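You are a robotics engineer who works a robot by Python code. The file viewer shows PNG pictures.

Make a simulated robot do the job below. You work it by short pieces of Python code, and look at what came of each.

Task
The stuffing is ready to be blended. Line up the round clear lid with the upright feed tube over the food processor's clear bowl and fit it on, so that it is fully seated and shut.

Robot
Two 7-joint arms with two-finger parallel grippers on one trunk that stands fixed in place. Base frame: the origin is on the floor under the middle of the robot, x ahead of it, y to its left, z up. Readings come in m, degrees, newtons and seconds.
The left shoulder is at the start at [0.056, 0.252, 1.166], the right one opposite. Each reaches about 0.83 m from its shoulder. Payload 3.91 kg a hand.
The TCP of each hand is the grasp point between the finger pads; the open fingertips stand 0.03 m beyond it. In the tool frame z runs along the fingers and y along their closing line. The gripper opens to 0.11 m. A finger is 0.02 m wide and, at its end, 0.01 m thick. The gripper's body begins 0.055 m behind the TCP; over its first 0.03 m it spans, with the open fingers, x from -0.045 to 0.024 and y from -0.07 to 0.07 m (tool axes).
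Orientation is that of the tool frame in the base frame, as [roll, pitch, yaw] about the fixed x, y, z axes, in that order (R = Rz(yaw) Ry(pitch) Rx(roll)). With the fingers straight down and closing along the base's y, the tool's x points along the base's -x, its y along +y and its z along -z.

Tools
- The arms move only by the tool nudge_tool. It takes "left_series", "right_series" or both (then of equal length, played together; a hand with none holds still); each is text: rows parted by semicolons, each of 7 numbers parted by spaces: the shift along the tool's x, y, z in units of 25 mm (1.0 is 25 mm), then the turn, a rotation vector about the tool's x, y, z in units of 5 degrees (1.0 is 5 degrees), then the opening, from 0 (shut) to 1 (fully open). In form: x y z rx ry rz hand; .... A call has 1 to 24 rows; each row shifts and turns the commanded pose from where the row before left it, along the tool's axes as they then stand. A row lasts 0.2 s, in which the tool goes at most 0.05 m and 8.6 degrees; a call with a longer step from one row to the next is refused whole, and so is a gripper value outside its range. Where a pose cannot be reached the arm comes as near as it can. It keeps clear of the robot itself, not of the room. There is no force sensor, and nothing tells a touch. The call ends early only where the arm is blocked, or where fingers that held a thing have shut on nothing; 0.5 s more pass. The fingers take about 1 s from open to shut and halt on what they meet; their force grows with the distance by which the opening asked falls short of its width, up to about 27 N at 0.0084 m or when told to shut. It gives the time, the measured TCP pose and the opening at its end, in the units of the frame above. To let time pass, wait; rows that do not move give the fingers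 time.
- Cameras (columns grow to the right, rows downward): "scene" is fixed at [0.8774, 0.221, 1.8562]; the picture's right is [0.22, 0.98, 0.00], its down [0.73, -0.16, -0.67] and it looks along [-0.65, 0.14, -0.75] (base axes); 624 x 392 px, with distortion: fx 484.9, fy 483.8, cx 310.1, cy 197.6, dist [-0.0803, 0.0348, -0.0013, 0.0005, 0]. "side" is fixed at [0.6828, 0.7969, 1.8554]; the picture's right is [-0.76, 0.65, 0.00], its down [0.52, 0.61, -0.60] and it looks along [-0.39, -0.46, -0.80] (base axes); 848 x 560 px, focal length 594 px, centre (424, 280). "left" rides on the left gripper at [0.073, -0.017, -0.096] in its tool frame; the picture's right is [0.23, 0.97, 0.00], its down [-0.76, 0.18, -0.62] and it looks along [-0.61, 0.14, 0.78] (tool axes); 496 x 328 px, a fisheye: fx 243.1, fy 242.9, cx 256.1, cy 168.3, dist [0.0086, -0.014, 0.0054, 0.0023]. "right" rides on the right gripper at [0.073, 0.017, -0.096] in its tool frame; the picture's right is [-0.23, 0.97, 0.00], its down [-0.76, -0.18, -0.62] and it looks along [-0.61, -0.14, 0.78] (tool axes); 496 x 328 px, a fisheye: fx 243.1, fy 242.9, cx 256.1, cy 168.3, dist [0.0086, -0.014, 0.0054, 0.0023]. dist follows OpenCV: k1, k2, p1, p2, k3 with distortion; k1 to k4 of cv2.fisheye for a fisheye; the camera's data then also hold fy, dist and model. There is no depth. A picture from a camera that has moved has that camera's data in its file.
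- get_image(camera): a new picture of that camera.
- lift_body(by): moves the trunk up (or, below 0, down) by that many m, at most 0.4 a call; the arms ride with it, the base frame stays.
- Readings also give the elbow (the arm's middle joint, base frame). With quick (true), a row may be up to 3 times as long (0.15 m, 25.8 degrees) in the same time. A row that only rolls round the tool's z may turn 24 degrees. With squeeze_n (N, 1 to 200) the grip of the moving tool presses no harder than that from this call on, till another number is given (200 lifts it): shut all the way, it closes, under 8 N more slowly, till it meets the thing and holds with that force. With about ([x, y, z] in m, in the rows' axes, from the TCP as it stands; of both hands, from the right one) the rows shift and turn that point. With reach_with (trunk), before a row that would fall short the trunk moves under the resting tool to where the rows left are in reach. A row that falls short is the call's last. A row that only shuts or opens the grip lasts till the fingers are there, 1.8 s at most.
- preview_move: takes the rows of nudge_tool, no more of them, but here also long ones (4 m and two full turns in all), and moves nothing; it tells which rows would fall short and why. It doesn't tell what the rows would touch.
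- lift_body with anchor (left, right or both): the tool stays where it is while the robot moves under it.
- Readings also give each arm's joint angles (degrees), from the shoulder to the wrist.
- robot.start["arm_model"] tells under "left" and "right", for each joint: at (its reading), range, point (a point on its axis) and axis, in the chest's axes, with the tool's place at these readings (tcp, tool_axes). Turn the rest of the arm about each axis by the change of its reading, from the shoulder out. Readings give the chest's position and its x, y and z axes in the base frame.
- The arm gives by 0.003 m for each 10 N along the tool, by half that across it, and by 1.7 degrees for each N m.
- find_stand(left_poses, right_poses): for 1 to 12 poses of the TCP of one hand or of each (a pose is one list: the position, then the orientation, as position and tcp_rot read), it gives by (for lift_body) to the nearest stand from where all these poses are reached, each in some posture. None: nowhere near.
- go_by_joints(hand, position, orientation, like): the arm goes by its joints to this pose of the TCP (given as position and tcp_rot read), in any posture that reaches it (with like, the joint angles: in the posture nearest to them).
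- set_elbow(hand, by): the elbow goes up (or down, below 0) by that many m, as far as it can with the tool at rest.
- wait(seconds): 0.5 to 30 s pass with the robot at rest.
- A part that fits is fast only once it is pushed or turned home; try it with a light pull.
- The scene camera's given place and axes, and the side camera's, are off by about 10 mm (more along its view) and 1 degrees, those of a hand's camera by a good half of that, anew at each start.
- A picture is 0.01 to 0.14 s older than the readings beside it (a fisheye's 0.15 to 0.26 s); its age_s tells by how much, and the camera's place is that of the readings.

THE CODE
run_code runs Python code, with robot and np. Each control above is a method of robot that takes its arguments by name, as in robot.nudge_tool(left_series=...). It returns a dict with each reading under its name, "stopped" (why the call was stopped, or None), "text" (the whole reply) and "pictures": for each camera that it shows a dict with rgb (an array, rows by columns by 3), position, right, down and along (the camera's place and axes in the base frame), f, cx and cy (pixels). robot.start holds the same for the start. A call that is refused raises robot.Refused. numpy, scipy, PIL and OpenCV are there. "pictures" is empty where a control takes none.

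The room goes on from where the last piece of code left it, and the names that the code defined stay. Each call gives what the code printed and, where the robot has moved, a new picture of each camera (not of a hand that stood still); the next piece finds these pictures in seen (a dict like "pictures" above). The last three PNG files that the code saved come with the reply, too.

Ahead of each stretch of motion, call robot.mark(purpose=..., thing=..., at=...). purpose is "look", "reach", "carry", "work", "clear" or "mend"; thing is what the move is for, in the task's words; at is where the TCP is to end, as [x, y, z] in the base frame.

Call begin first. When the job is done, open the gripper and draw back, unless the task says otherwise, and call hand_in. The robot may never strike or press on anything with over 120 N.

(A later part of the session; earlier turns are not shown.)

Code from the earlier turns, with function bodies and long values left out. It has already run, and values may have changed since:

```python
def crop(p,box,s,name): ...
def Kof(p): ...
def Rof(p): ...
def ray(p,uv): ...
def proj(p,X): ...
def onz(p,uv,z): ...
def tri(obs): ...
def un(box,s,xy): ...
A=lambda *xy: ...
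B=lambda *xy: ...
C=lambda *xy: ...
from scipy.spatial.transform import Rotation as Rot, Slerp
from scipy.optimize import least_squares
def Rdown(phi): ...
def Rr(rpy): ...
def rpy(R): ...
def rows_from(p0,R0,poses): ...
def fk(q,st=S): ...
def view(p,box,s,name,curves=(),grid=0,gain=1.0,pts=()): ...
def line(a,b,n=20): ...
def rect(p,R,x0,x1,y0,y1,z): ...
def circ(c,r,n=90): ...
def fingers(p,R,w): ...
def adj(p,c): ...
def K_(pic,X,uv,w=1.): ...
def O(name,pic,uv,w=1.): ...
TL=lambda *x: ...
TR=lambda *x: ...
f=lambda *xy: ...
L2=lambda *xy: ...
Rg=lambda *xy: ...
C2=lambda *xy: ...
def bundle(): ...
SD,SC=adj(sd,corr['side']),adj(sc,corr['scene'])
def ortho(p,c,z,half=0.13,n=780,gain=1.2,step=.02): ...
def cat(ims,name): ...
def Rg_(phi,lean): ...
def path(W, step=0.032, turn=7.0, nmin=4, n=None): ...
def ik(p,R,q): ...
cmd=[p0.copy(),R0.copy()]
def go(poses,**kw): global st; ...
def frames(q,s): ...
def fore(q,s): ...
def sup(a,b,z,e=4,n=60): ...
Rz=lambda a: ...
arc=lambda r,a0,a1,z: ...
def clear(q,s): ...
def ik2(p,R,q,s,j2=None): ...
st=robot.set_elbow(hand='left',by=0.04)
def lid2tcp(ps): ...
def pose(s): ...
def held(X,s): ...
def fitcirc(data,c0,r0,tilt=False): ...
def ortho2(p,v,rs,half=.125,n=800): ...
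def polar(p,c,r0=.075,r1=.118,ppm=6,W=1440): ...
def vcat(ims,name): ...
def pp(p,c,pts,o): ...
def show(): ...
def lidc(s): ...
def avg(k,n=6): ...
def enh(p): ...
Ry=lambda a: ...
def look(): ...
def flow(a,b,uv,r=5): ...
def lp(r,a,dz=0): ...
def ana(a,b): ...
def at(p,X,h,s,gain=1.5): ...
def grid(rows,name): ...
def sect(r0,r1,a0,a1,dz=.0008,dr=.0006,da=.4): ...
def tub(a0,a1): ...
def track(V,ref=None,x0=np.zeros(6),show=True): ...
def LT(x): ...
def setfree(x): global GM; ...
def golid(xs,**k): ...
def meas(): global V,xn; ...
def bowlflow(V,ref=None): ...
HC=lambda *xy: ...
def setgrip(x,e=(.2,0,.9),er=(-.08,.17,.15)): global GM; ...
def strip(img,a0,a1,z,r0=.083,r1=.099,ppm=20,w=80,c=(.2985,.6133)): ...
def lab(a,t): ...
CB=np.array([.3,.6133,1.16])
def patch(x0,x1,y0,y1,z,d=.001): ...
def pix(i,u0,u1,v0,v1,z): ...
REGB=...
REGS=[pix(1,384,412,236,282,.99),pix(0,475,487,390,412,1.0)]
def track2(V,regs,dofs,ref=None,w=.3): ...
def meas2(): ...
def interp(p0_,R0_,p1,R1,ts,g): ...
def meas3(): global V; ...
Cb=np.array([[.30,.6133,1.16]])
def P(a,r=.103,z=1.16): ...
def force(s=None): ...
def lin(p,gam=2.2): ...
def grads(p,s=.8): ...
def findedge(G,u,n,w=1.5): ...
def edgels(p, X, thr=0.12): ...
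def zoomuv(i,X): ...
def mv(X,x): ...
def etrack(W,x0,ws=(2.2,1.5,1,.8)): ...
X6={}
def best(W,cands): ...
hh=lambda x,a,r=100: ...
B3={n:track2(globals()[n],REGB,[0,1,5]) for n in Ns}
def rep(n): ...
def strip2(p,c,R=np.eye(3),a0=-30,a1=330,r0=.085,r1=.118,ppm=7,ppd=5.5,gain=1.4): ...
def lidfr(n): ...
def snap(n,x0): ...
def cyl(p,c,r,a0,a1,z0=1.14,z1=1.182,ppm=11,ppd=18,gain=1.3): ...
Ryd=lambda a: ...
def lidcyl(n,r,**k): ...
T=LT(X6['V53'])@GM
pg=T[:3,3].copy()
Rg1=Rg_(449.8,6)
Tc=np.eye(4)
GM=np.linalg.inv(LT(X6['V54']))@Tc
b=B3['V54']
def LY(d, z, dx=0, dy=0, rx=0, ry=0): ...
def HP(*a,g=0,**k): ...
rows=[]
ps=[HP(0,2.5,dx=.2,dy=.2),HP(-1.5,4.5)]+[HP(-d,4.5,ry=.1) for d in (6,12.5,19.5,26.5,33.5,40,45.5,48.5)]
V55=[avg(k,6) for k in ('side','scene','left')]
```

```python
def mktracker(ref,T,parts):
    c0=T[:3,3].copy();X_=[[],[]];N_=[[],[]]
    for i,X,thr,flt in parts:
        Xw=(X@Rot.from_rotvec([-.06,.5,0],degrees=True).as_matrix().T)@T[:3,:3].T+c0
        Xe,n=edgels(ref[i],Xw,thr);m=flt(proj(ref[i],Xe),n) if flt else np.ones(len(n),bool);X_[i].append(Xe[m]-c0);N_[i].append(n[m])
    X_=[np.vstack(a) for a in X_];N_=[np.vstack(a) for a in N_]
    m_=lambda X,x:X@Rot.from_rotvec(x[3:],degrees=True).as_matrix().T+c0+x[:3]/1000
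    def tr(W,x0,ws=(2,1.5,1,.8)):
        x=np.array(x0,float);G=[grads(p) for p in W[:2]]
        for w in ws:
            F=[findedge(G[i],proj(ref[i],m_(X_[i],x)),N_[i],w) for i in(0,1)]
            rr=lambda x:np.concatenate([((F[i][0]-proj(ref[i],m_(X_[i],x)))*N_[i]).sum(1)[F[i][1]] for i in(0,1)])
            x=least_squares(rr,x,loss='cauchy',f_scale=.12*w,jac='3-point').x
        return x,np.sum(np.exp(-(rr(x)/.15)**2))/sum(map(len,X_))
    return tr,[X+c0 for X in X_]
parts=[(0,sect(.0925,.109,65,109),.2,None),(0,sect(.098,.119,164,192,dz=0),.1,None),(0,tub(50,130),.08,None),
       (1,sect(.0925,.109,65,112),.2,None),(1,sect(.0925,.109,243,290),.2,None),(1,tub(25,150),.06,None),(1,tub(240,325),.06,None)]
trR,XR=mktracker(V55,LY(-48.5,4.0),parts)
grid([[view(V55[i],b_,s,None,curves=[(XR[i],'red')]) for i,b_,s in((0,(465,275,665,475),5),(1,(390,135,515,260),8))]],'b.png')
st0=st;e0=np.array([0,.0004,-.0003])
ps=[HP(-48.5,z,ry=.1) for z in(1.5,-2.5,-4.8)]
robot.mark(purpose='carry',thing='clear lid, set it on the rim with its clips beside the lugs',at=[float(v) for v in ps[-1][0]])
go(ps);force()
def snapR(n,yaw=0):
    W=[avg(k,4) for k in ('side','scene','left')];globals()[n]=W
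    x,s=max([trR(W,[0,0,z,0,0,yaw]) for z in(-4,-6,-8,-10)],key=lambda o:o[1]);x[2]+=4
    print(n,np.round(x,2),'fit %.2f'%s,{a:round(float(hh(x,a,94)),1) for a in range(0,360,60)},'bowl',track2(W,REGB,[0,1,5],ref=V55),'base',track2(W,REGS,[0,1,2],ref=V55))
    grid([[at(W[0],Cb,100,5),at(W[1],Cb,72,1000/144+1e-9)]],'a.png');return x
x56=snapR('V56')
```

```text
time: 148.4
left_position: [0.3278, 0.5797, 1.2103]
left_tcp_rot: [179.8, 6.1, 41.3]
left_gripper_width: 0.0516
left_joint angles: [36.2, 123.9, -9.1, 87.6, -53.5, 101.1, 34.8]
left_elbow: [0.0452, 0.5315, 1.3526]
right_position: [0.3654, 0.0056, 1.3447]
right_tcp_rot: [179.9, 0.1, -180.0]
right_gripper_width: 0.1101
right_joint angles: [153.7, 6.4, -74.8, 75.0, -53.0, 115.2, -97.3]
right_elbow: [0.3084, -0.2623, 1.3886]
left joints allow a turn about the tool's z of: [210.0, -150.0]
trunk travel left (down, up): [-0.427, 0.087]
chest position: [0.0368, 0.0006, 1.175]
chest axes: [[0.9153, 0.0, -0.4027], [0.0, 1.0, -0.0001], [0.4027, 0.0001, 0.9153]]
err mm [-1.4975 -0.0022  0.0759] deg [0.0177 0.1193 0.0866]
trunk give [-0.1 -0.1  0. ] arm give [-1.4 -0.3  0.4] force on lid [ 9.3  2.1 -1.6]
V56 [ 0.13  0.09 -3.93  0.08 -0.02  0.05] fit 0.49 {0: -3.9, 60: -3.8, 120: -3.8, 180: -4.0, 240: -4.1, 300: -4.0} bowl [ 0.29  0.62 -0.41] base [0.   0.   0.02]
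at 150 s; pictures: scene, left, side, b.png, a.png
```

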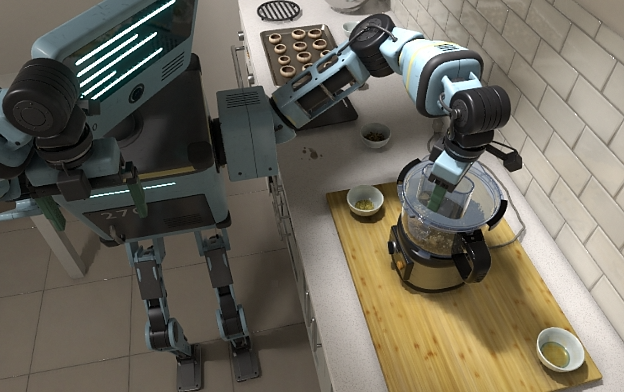

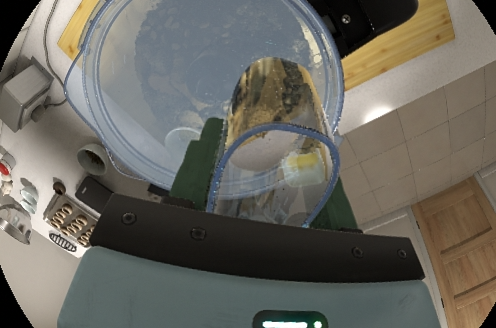

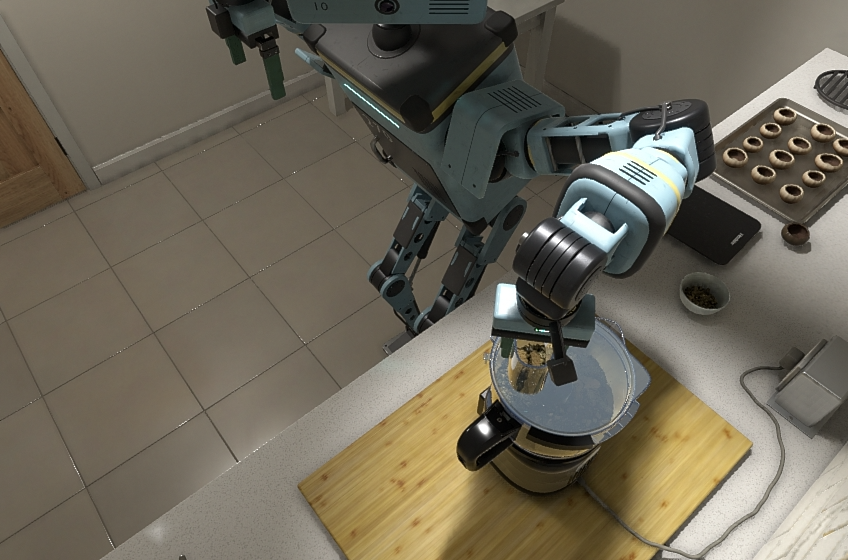

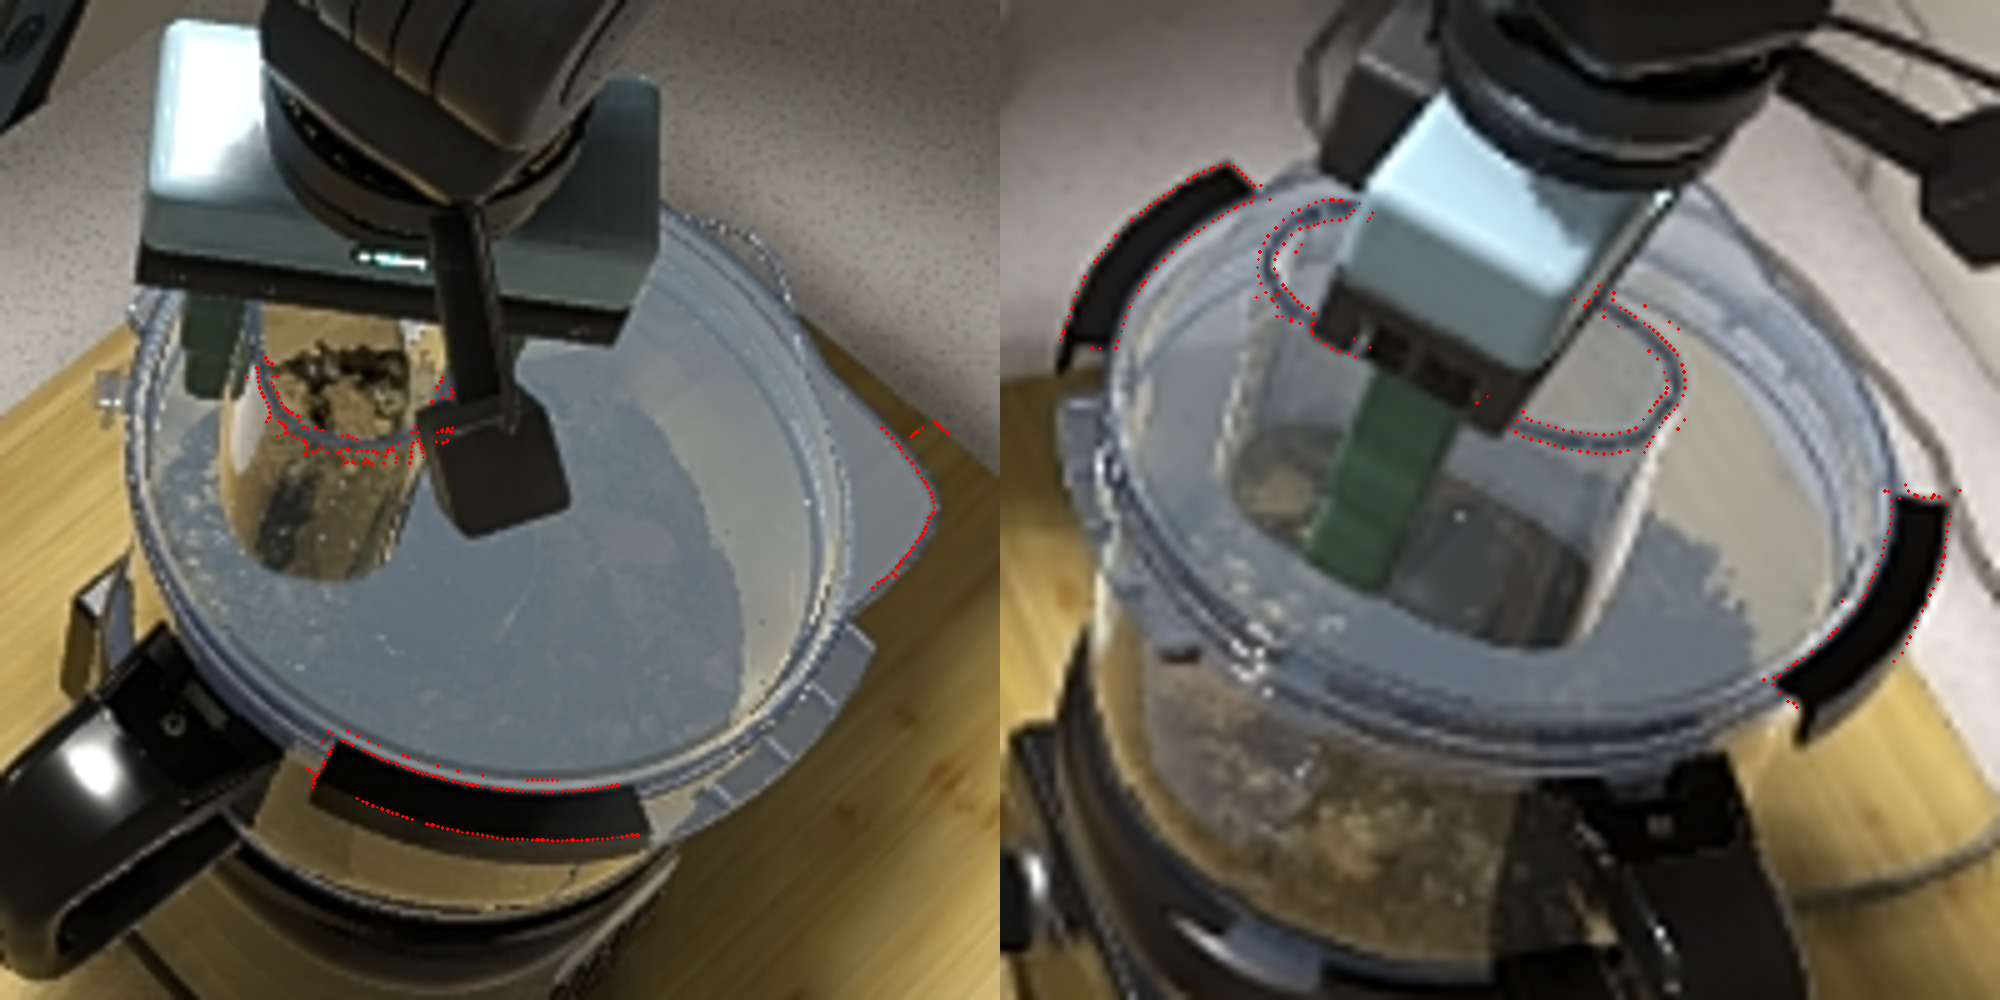

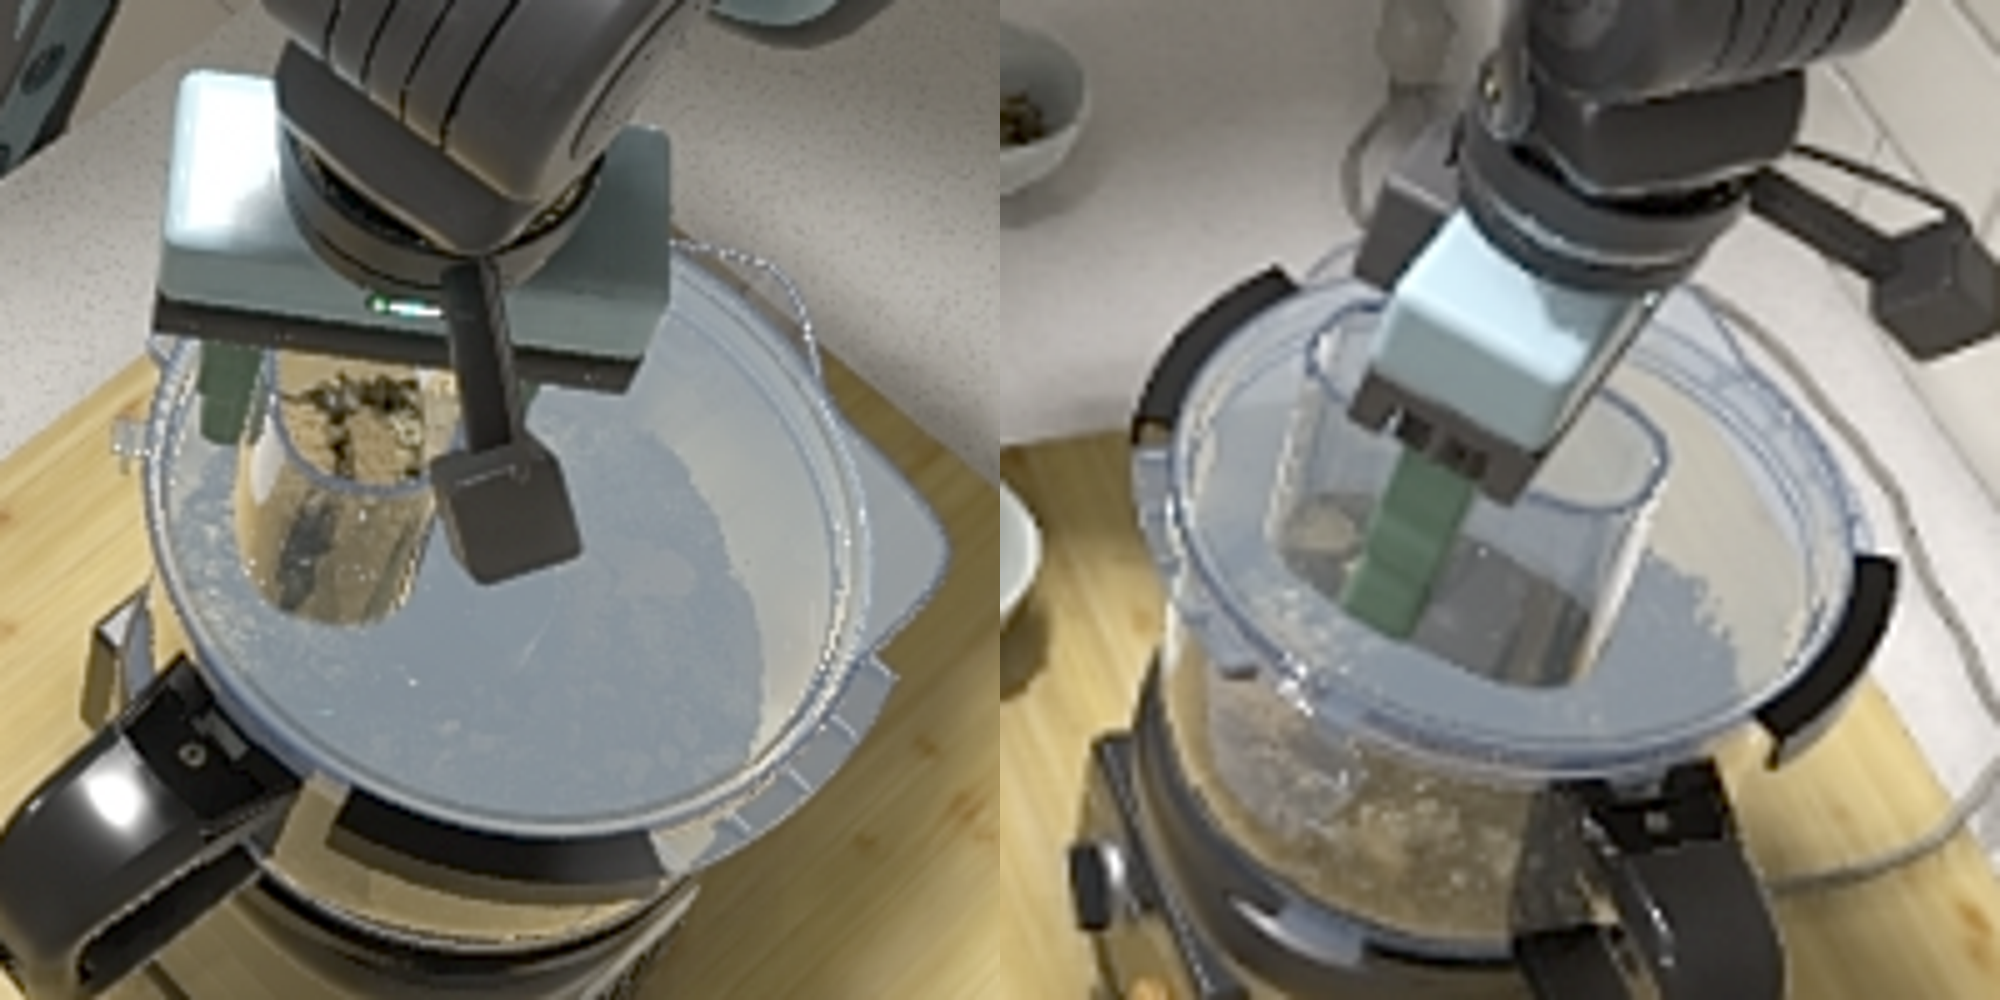

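```python
def press(d,F,z0=-5.5):
    p,R,_=HP(d,z0);a=np.radians(180+d-1.4);th=F*.045*1.7
    return (p+[F*1.2e-5,F*4.5e-5,-F*.00036],Rot.from_rotvec([-th*np.sin(a)-F*.003,th*np.cos(a),0],degrees=True).as_matrix()@R,0)
robot.mark(purpose='work',thing='clear lid, press it home',at=[float(v) for v in HP(-48.5,-5.5)[0]])
go([press(-48.5,F) for F in(6,15,23,28)]);force()
x57=snapR('V57')
```

```text
time: 150.5
left_position: [0.3271, 0.5794, 1.2103]
left_tcp_rot: [179.8, 5.9, 41.5]
left_gripper_width: 0.0516
left_joint angles: [36.4, 123.6, -9.4, 87.6, -53.8, 100.9, 34.8]
left_elbow: [0.0462, 0.5328, 1.3489]
right_position: [0.363, 0.0018, 1.3426]
right_tcp_rot: [179.8, 0.1, -180.0]
right_gripper_width: 0.1101
right_joint angles: [153.6, 6.4, -74.8, 75.1, -53.0, 115.1, -97.3]
right_elbow: [0.3084, -0.2623, 1.3886]
left joints allow a turn about the tool's z of: [210.0, -160.0]
trunk travel left (down, up): [-0.427, 0.087]
chest position: [0.037, -0.0021, 1.1755]
chest axes: [[0.9157, 0.0005, -0.4019], [0.0, 1.0, 0.0013], [0.4019, -0.0012, 0.9157]]
err mm [-2.4554 -1.5622 10.8051] deg [1.8684 1.4532 0.2876]
trunk give [ 0.1 -2.9  1.6] arm give [-2.5  0.9  9.5] force on lid [ 18.4  -2.7 -32.2]
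V57 [-0.5   0.3  -5.32  0.09 -0.07 -0.01] fit 0.51 {0: -5.2, 60: -5.1, 120: -5.2, 180: -5.4, 240: -5.5, 300: -5.4} bowl [ 0.28  0.67 -0.47] base [ 0.   -0.01  0.02]
at 152 s; pictures: scene, side, a.png
```

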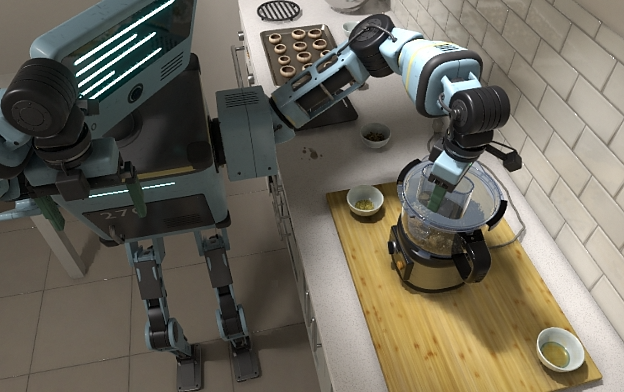

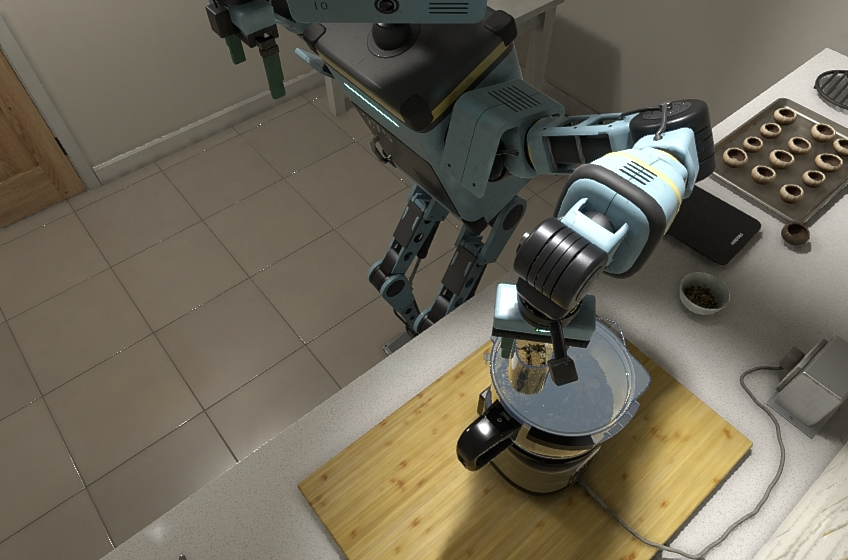

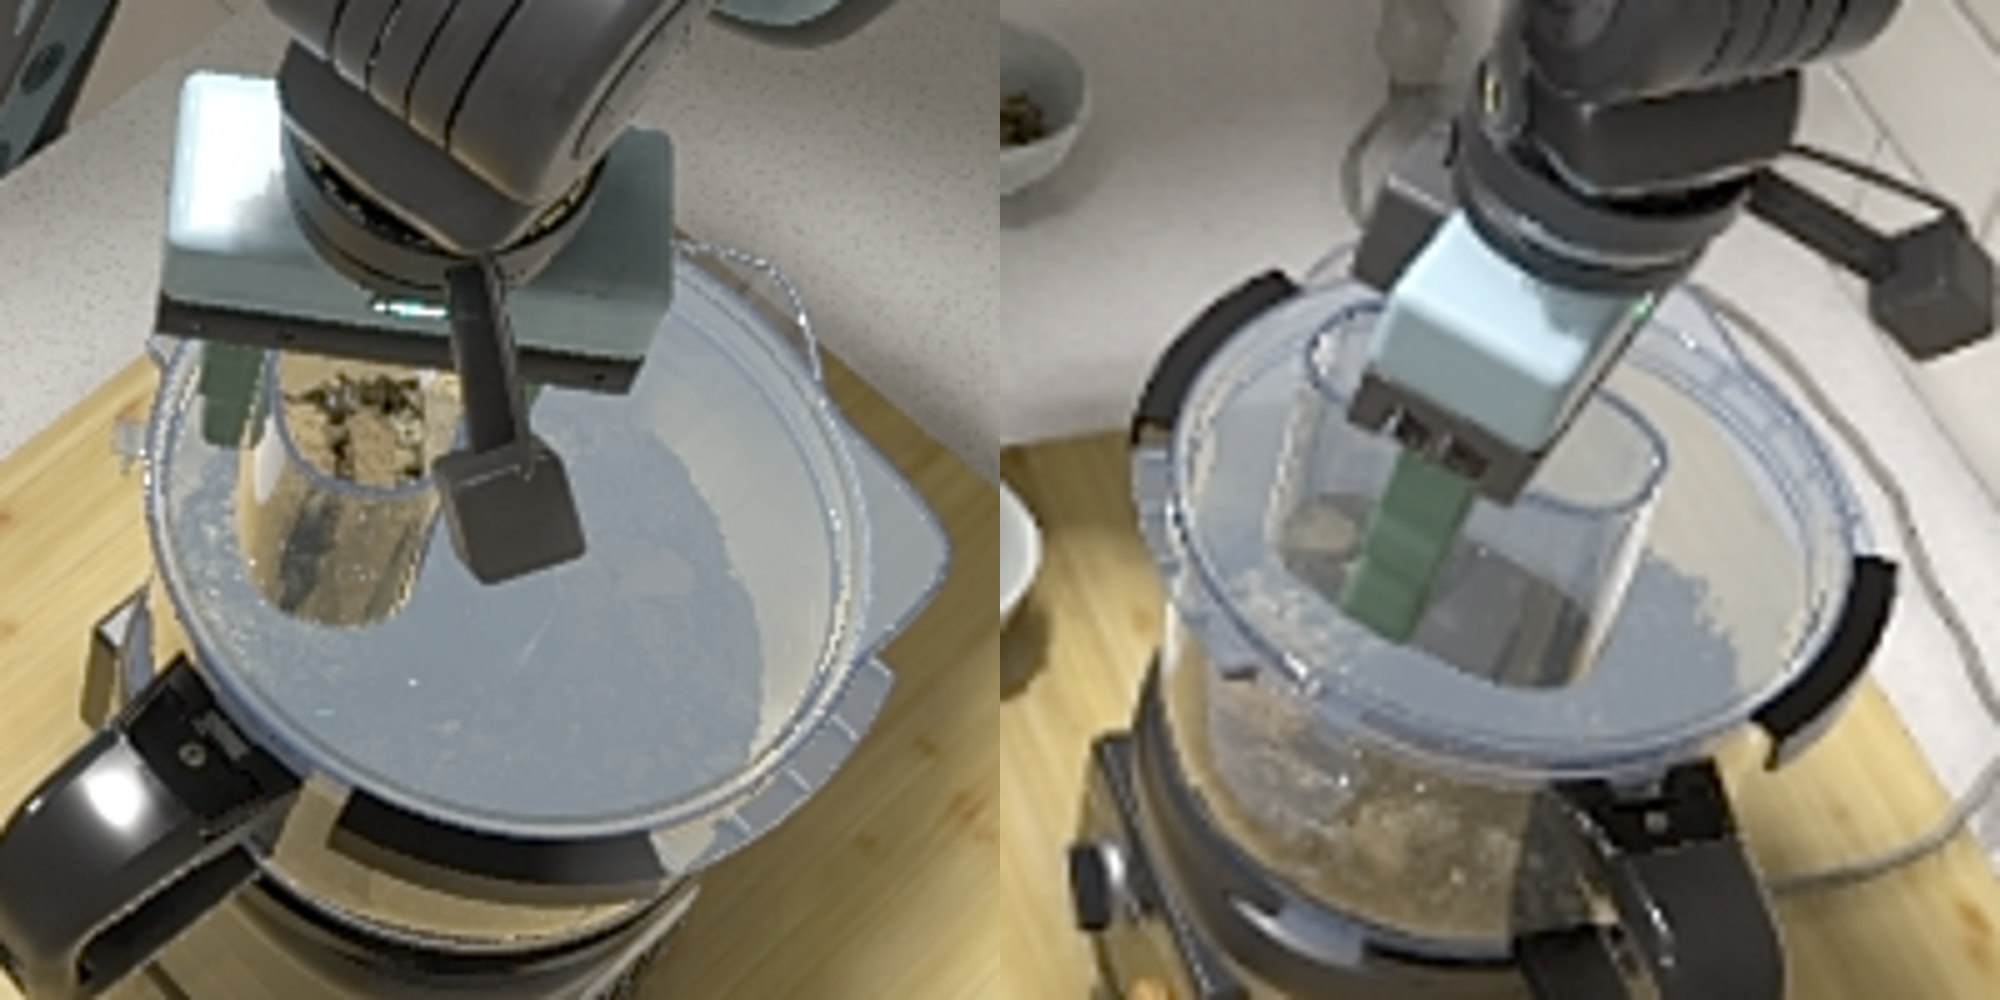

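```python
robot.mark(purpose='work',thing='clear lid, check the fit with a light pull',at=[float(v) for v in HP(-48.5,-5.5)[0]])
go([press(-48.5,F) for F in(16,3,-4,-8)]);force()
x58=snapR('V58')
```

```text
time: 153.2
left_position: [0.3282, 0.5805, 1.2089]
left_tcp_rot: [-179.9, 6.1, 41.2]
left_gripper_width: 0.0516
left_joint angles: [36.3, 124.0, -9.2, 87.8, -53.5, 101.1, 34.7]
left_elbow: [0.0467, 0.5322, 1.3496]
right_position: [0.3653, 0.0067, 1.3448]
right_tcp_rot: [179.9, 0.1, -180.0]
right_gripper_width: 0.1101
right_joint angles: [153.7, 6.3, -74.8, 74.9, -52.9, 115.2, -97.3]
right_elbow: [0.3084, -0.2623, 1.3886]
left joints allow a turn about the tool's z of: [210.0, -150.0]
trunk travel left (down, up): [-0.427, 0.087]
chest position: [0.039, -0.0008, 1.1756]
chest axes: [[0.9151, -0.0003, -0.4033], [0.0, 1.0, -0.0006], [0.4033, 0.0006, 0.9151]]
err mm [-0.9234  1.1578 -3.5549] deg [-0.25    0.0218 -0.0439]
trunk give [ 2.1 -1.5  0.2] arm give [-3.   2.3 -3.4] force on lid [ 19.4 -15.8  11.2]
V58 [-0.06  0.55 -5.23  0.04  0.19 -0.35] fit 0.48 {0: -5.5, 60: -5.3, 120: -5.0, 180: -4.9, 240: -5.1, 300: -5.4} bowl [ 0.85  1.05 -0.81] base [ 0.   -0.03  0.07]
at 154 s; pictures: scene, side, a.png
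```

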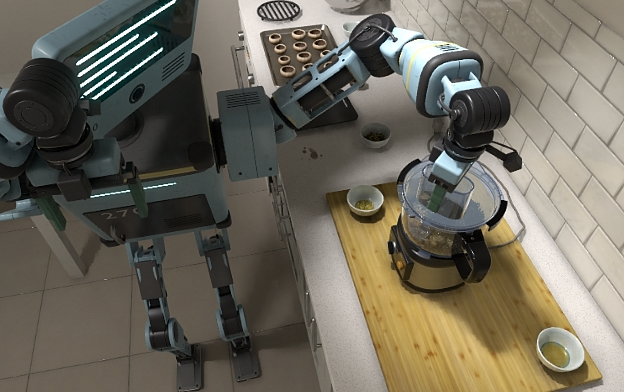

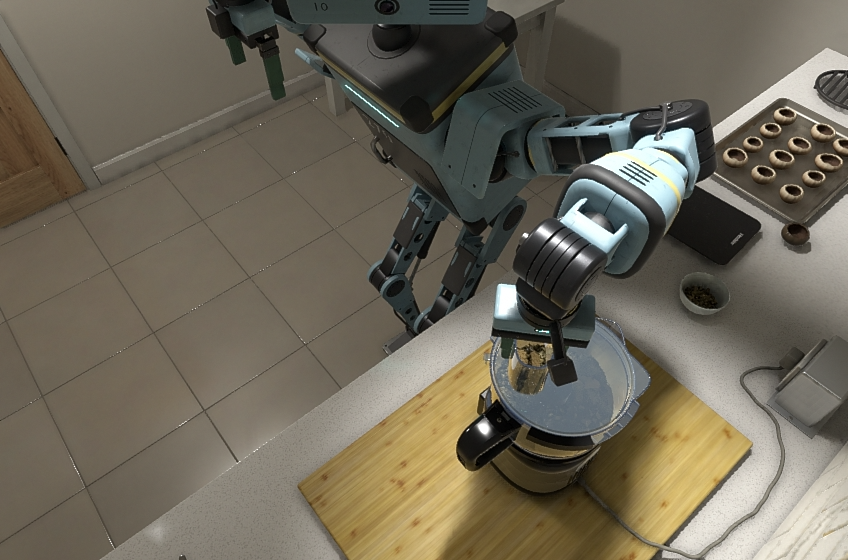

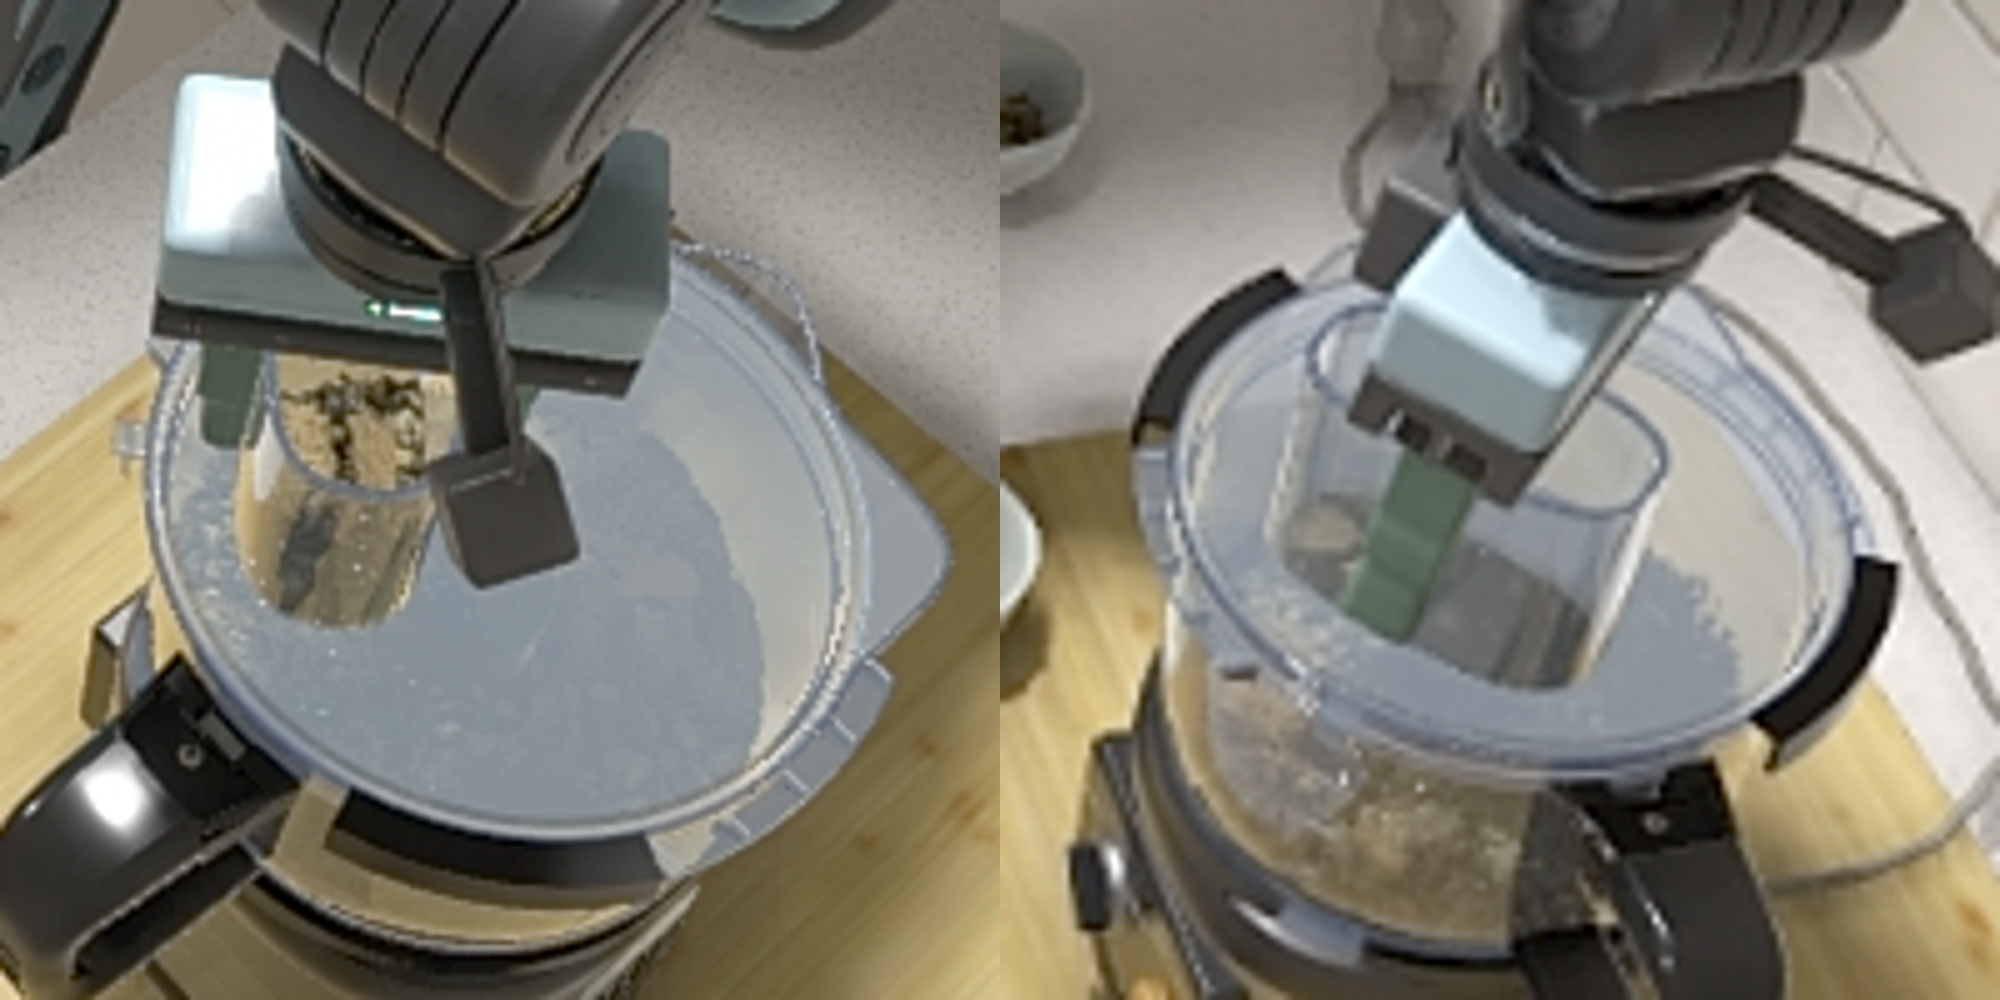

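```python
robot.mark(purpose='work',thing='clear lid, turn it toward the spout while seated',at=[float(v) for v in HP(-45,-5.5)[0]])
go([press(-48.3,0),press(-47.2,2),press(-46,2),press(-45,2)]);force()
x59=snapR('V59',1.5)
print(trR(V59,[0,0,-9.3,0,0,1]),trR(V59,[0,0,-9.3,0,0,3]),'base',track2(V59,REGS,[0,1,5],ref=V55))
```

```text
time: 155.5
left_position: [0.3303, 0.5806, 1.2092]
left_tcp_rot: [179.9, 6.0, 43.5]
left_gripper_width: 0.0519
left_joint angles: [36.0, 124.1, -9.5, 87.5, -53.2, 100.5, 36.5]
left_elbow: [0.0458, 0.5296, 1.3513]
right_position: [0.3643, 0.0045, 1.3438]
right_tcp_rot: [179.9, 0.1, -180.0]
right_gripper_width: 0.1101
right_joint angles: [153.6, 6.4, -74.8, 75.0, -53.0, 115.2, -97.3]
right_elbow: [0.3084, -0.2623, 1.3886]
left joints allow a turn about the tool's z of: [210.0, -150.0]
trunk travel left (down, up): [-0.427, 0.087]
chest position: [0.037, -0.001, 1.1749]
chest axes: [[0.9153, 0.0001, -0.4028], [0.0001, 1.0, 0.0005], [0.4028, -0.0005, 0.9153]]
err mm [-0.9813 -1.0296  0.3451] deg [ 0.2656  0.3216 -1.2238]
trunk give [ 0.2 -1.8  0.2] arm give [-1.1  0.3  0.4] force on lid [ 7.7 -2.1 -1.5]
V59 [ 0.65 -0.61 -4.89 -0.16 -0.01  1.08] fit 0.46 {0: -4.9, 60: -5.1, 120: -5.1, 180: -4.9, 240: -4.7, 300: -4.7} bowl [1.24 0.33 0.32] base [-0.01 -0.   -0.13]
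(array([ 0.6456, -0.6121, -8.8866, -0.1557, -0.0062,  1.0823]), np.float64(0.4578389714433625)) (array([ 0.6455, -0.6121, -8.8866, -0.1557, -0.0062,  1.0823]), np.float64(0.4578355809451589)) base [-0.07 -0.03  0.07]
at 157 s; pictures: scene, side, a.png
```

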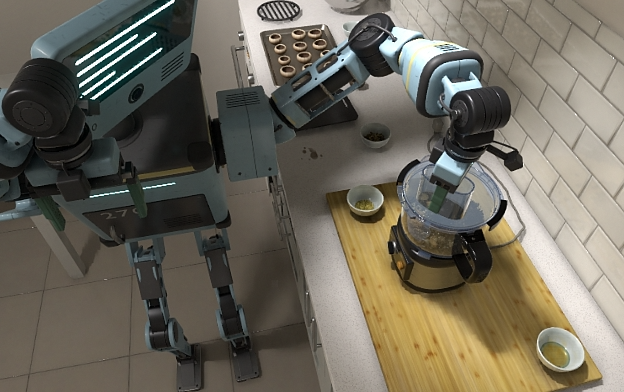

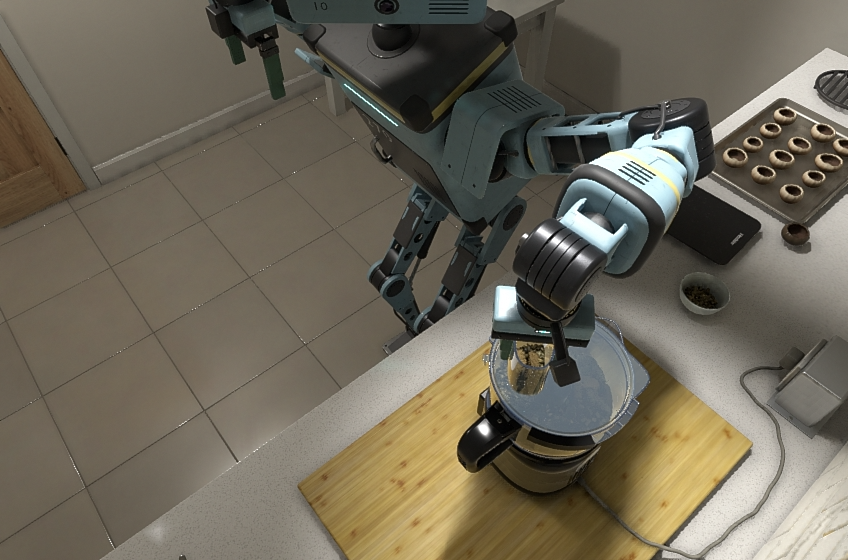

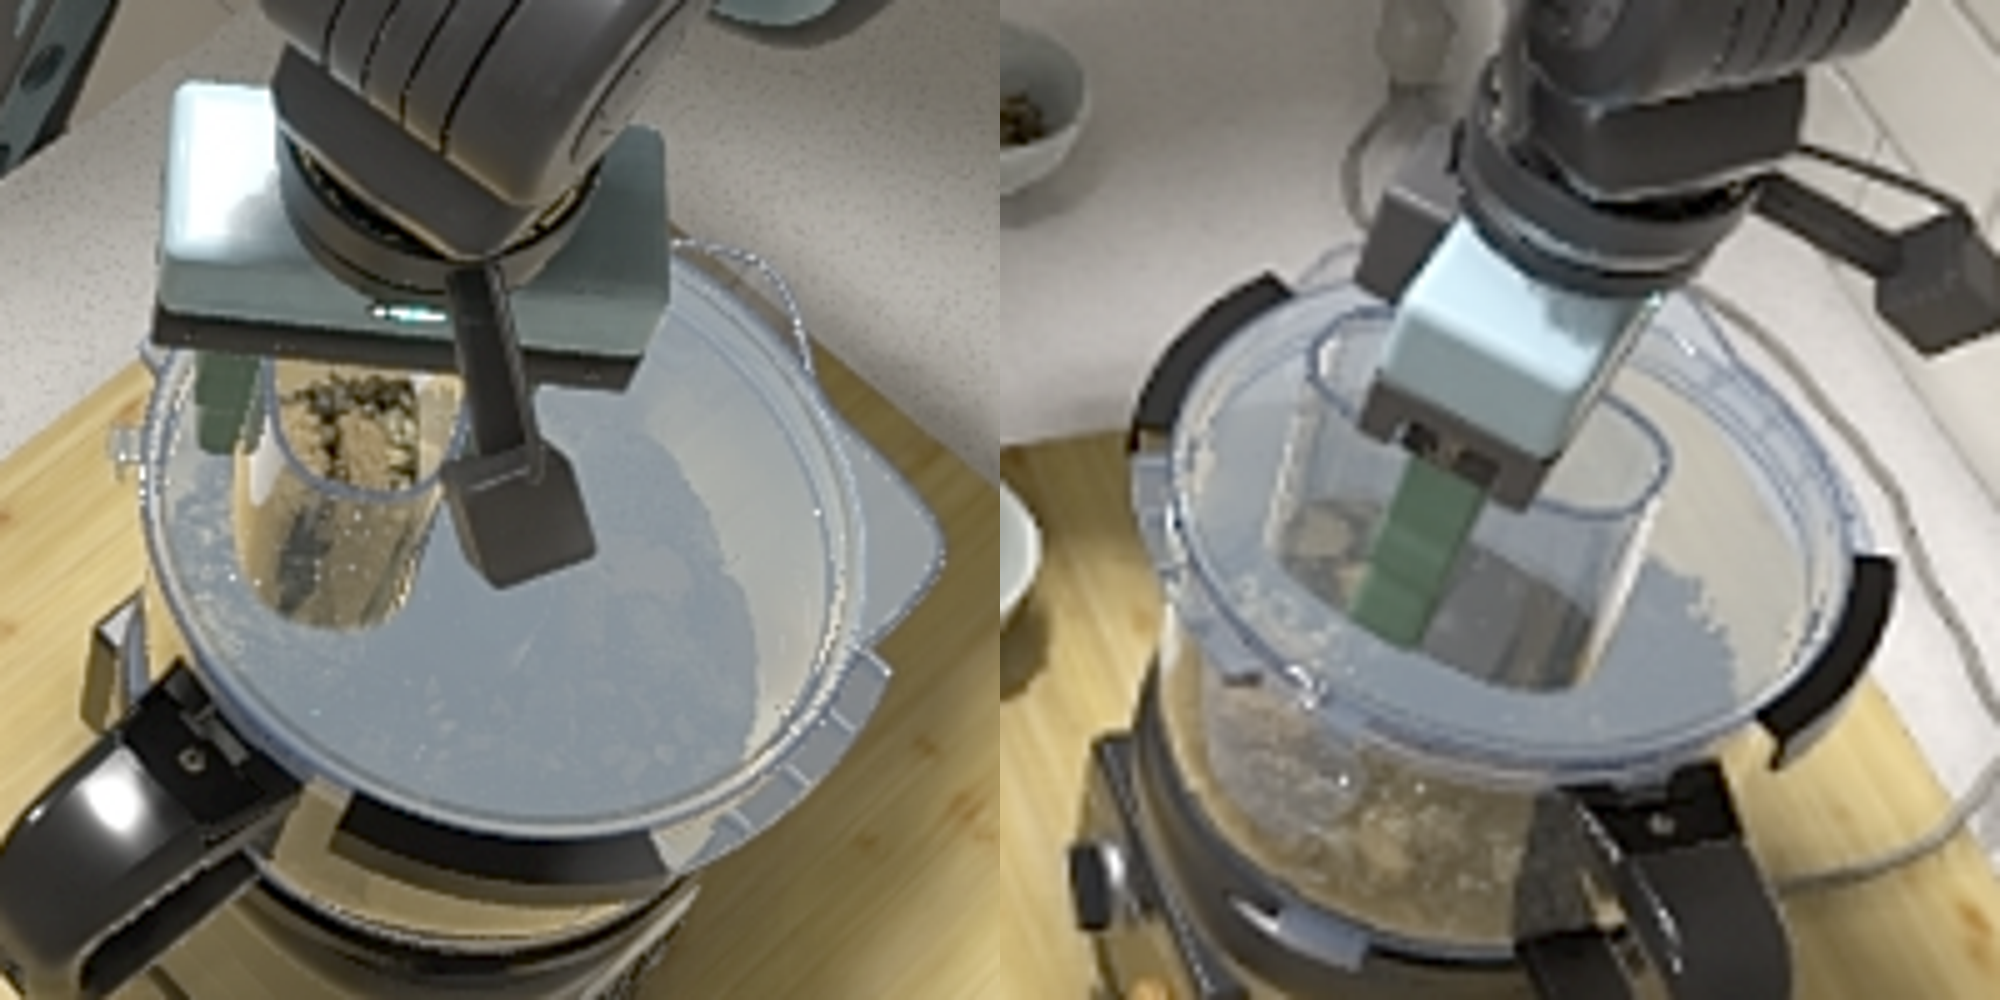

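```python
def mkT(ref,parts,c0):
    X_=[[],[]];N_=[[],[]]
    for i,X,thr in parts:
        Xe,n=edgels(ref[i],X+CB,thr);X_[i].append(Xe-c0);N_[i].append(n)
    X_=[np.vstack(a) for a in X_];N_=[np.vstack(a) for a in N_]
    m_=lambda X,x:X@Rot.from_rotvec(x[3:],degrees=True).as_matrix().T+c0+x[:3]/1000
    def tr(W,x0,ws=(2,1.5,1,.8)):
        x=np.array(x0,float);G=[grads(p) for p in W[:2]]
        for w in ws:
            F=[findedge(G[i],proj(ref[i],m_(X_[i],x)),N_[i],w) for i in(0,1)]
            rr=lambda x:np.concatenate([((F[i][0]-proj(ref[i],m_(X_[i],x)))*N_[i]).sum(1)[F[i][1]] for i in(0,1)])
            x=least_squares(rr,x,loss='cauchy',f_scale=.12*w,jac='3-point').x
        return np.round(x,2),round(float(np.sum(np.exp(-(rr(x)/.15)**2))/sum(map(len,X_))),2)
    return tr,[X+c0 for X in X_]
c0=LY(-48.5,-5.3)[:3,3]
bp=[(0,sect(.099,.107,66,115,dz=-.003),.1),(0,sect(.103,.116,165,190,dz=0),.08),(1,sect(.098,.107,246,296,dz=-.003),.1),(0,sect(.099,.17,-16,16,dz=-.008,dr=.001),.25),(1,sect(.103,.17,-14,17,dz=-.01,dr=.001),.25),(0,REGB[3][1],.25),(0,REGB[4][1],.25),(1,REGB[5][1],.25)]
trB,XB=mkT(V57,bp,c0)
trL,XL=mktracker(V57,LY(-48.5,-5.3),parts)
for n in('V56','V58','V59'):
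    W=globals()[n];xl,s=trL(W,[0,0,1 if n=='V56' else 0,0,0,1 if n=='V59' else 0]);print(n,'lid',np.round(xl,2),round(s,2),'bowl',trB(W,xl if n!='V56' else np.zeros(6)))
print('bowl at start',trB([SD,SC],[0,-.5,0,0,0,.7]))
grid([[view(V57[i],b_,s,None,curves=[(XL[i],'red'),(XB[i],'lime')]) for i,b_,s in((0,(450,280,650,480),5),(1,(390,150,533,293),1000/143+1e-9))]],'b.png')
```

```text
V56 lid [ 0.45 -0.17  1.08 -0.03  0.06  0.06] 0.66 bowl (array([-0.01,  0.06,  0.04,  0.02, -0.01, -0.01]), 0.73)
V58 lid [ 0.47  0.23  0.17 -0.13  0.17 -0.29] 0.62 bowl (array([ 0.24,  0.32, -0.14, -0.05, -0.09, -0.24]), 0.5)
V59 lid [ 1.12 -0.91  0.35 -0.23  0.06  1.09] 0.55 bowl (array([ 0.94, -0.83,  0.09, -0.13, -0.12,  1.07]), 0.41)
bowl at start (array([ 0.1 , -0.47, -0.08,  0.02,  0.2 ,  0.59]), 0.24)
at 157 s; pictures: b.png
```

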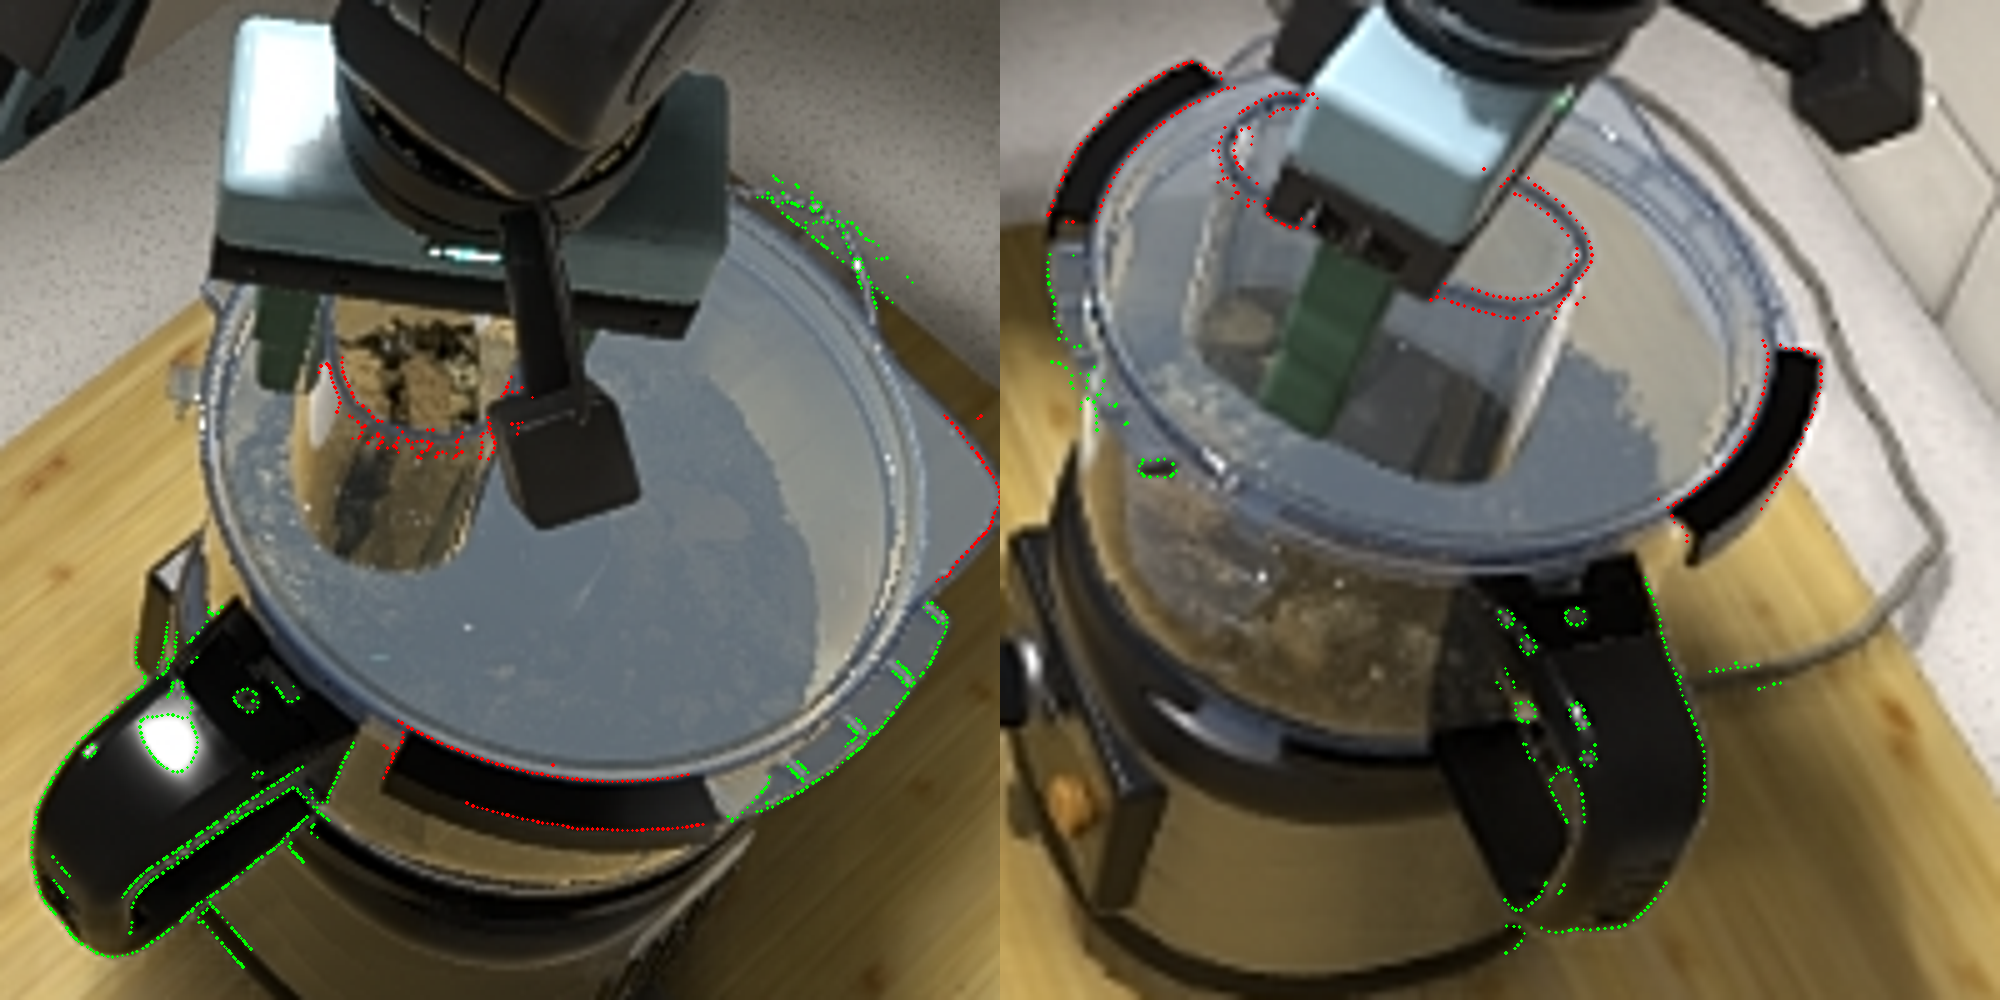

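```python
p,R,_=HP(-47.6,-5.2)
ps=[press(-46.5,1),(p,R,0),(p,R,.7)]
up=[(p+np.array(d),R,g) for d,g in (([0,0,.012],.8),([0,0,.036],.9),([0,0,.064],1),([0,-.010,.088],1),([0,-.036,.104],1),([0,-.068,.113],1),([0,-.094,.118],1),([0,-.106,.12],1))]
pv=robot.preview_move(left_series=rows_from(cmd[0],cmd[1],ps+up))['text'];print(pv)
if pv.startswith('every row'):
    robot.mark(purpose='clear',thing='clear lid',at=[float(v) for v in up[-1][0]])
    go(ps+up)
    V60=[avg(k,6) for k in ('side','scene','left')]
    xl,s=trL(V60,[.5,-.5,0,0,0,1]);print('lid',np.round(xl,2),round(s,2),'bowl',trB(V60,xl))
    grid([[at(V60[0],Cb,100,5),at(V60[1],Cb,72,1000/144+1e-9)]],'a.png')
    grid([[view(ana(SD,V60[0]),(0,0,848,560),1.4,None),view(ana(SC,V60[1]),(224,0,624,392),2,None)]],'b.png')
```

```text
every row is in reach
time: 163.9
left_position: [0.3308, 0.4743, 1.3288]
left_tcp_rot: [179.7, 6.1, 42.3]
left_gripper_width: 0.11
left_joint angles: [31.4, 138.8, 4.6, 85.1, -36.9, 108.6, 43.7]
left_elbow: [0.0546, 0.4667, 1.4223]
right_position: [0.3644, 0.0049, 1.3431]
right_tcp_rot: [179.9, 0.1, -180.0]
right_gripper_width: 0.1101
right_joint angles: [153.7, 6.4, -74.8, 75.0, -53.0, 115.2, -97.3]
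right_elbow: [0.3084, -0.2623, 1.3886]
left joints allow a turn about the tool's z of: [220.0, -130.0]
trunk travel left (down, up): [-0.427, 0.087]
chest position: [0.0378, 0.0004, 1.1736]
chest axes: [[0.9152, 0.0, -0.4031], [0.0, 1.0, 0.0], [0.4031, 0.0, 0.9152]]
err mm [ 1.0459  0.1373 -1.0749] deg [-0.0597  0.1528  0.1971]
lid [ 0.8  -0.21  0.42 -0.09 -0.07  0.21] 0.45 bowl (array([0.37, 0.05, 0.25, 0.13, 0.06, 0.12]), 0.34)
at 164 s; pictures: scene, left, side, a.png, b.png
```

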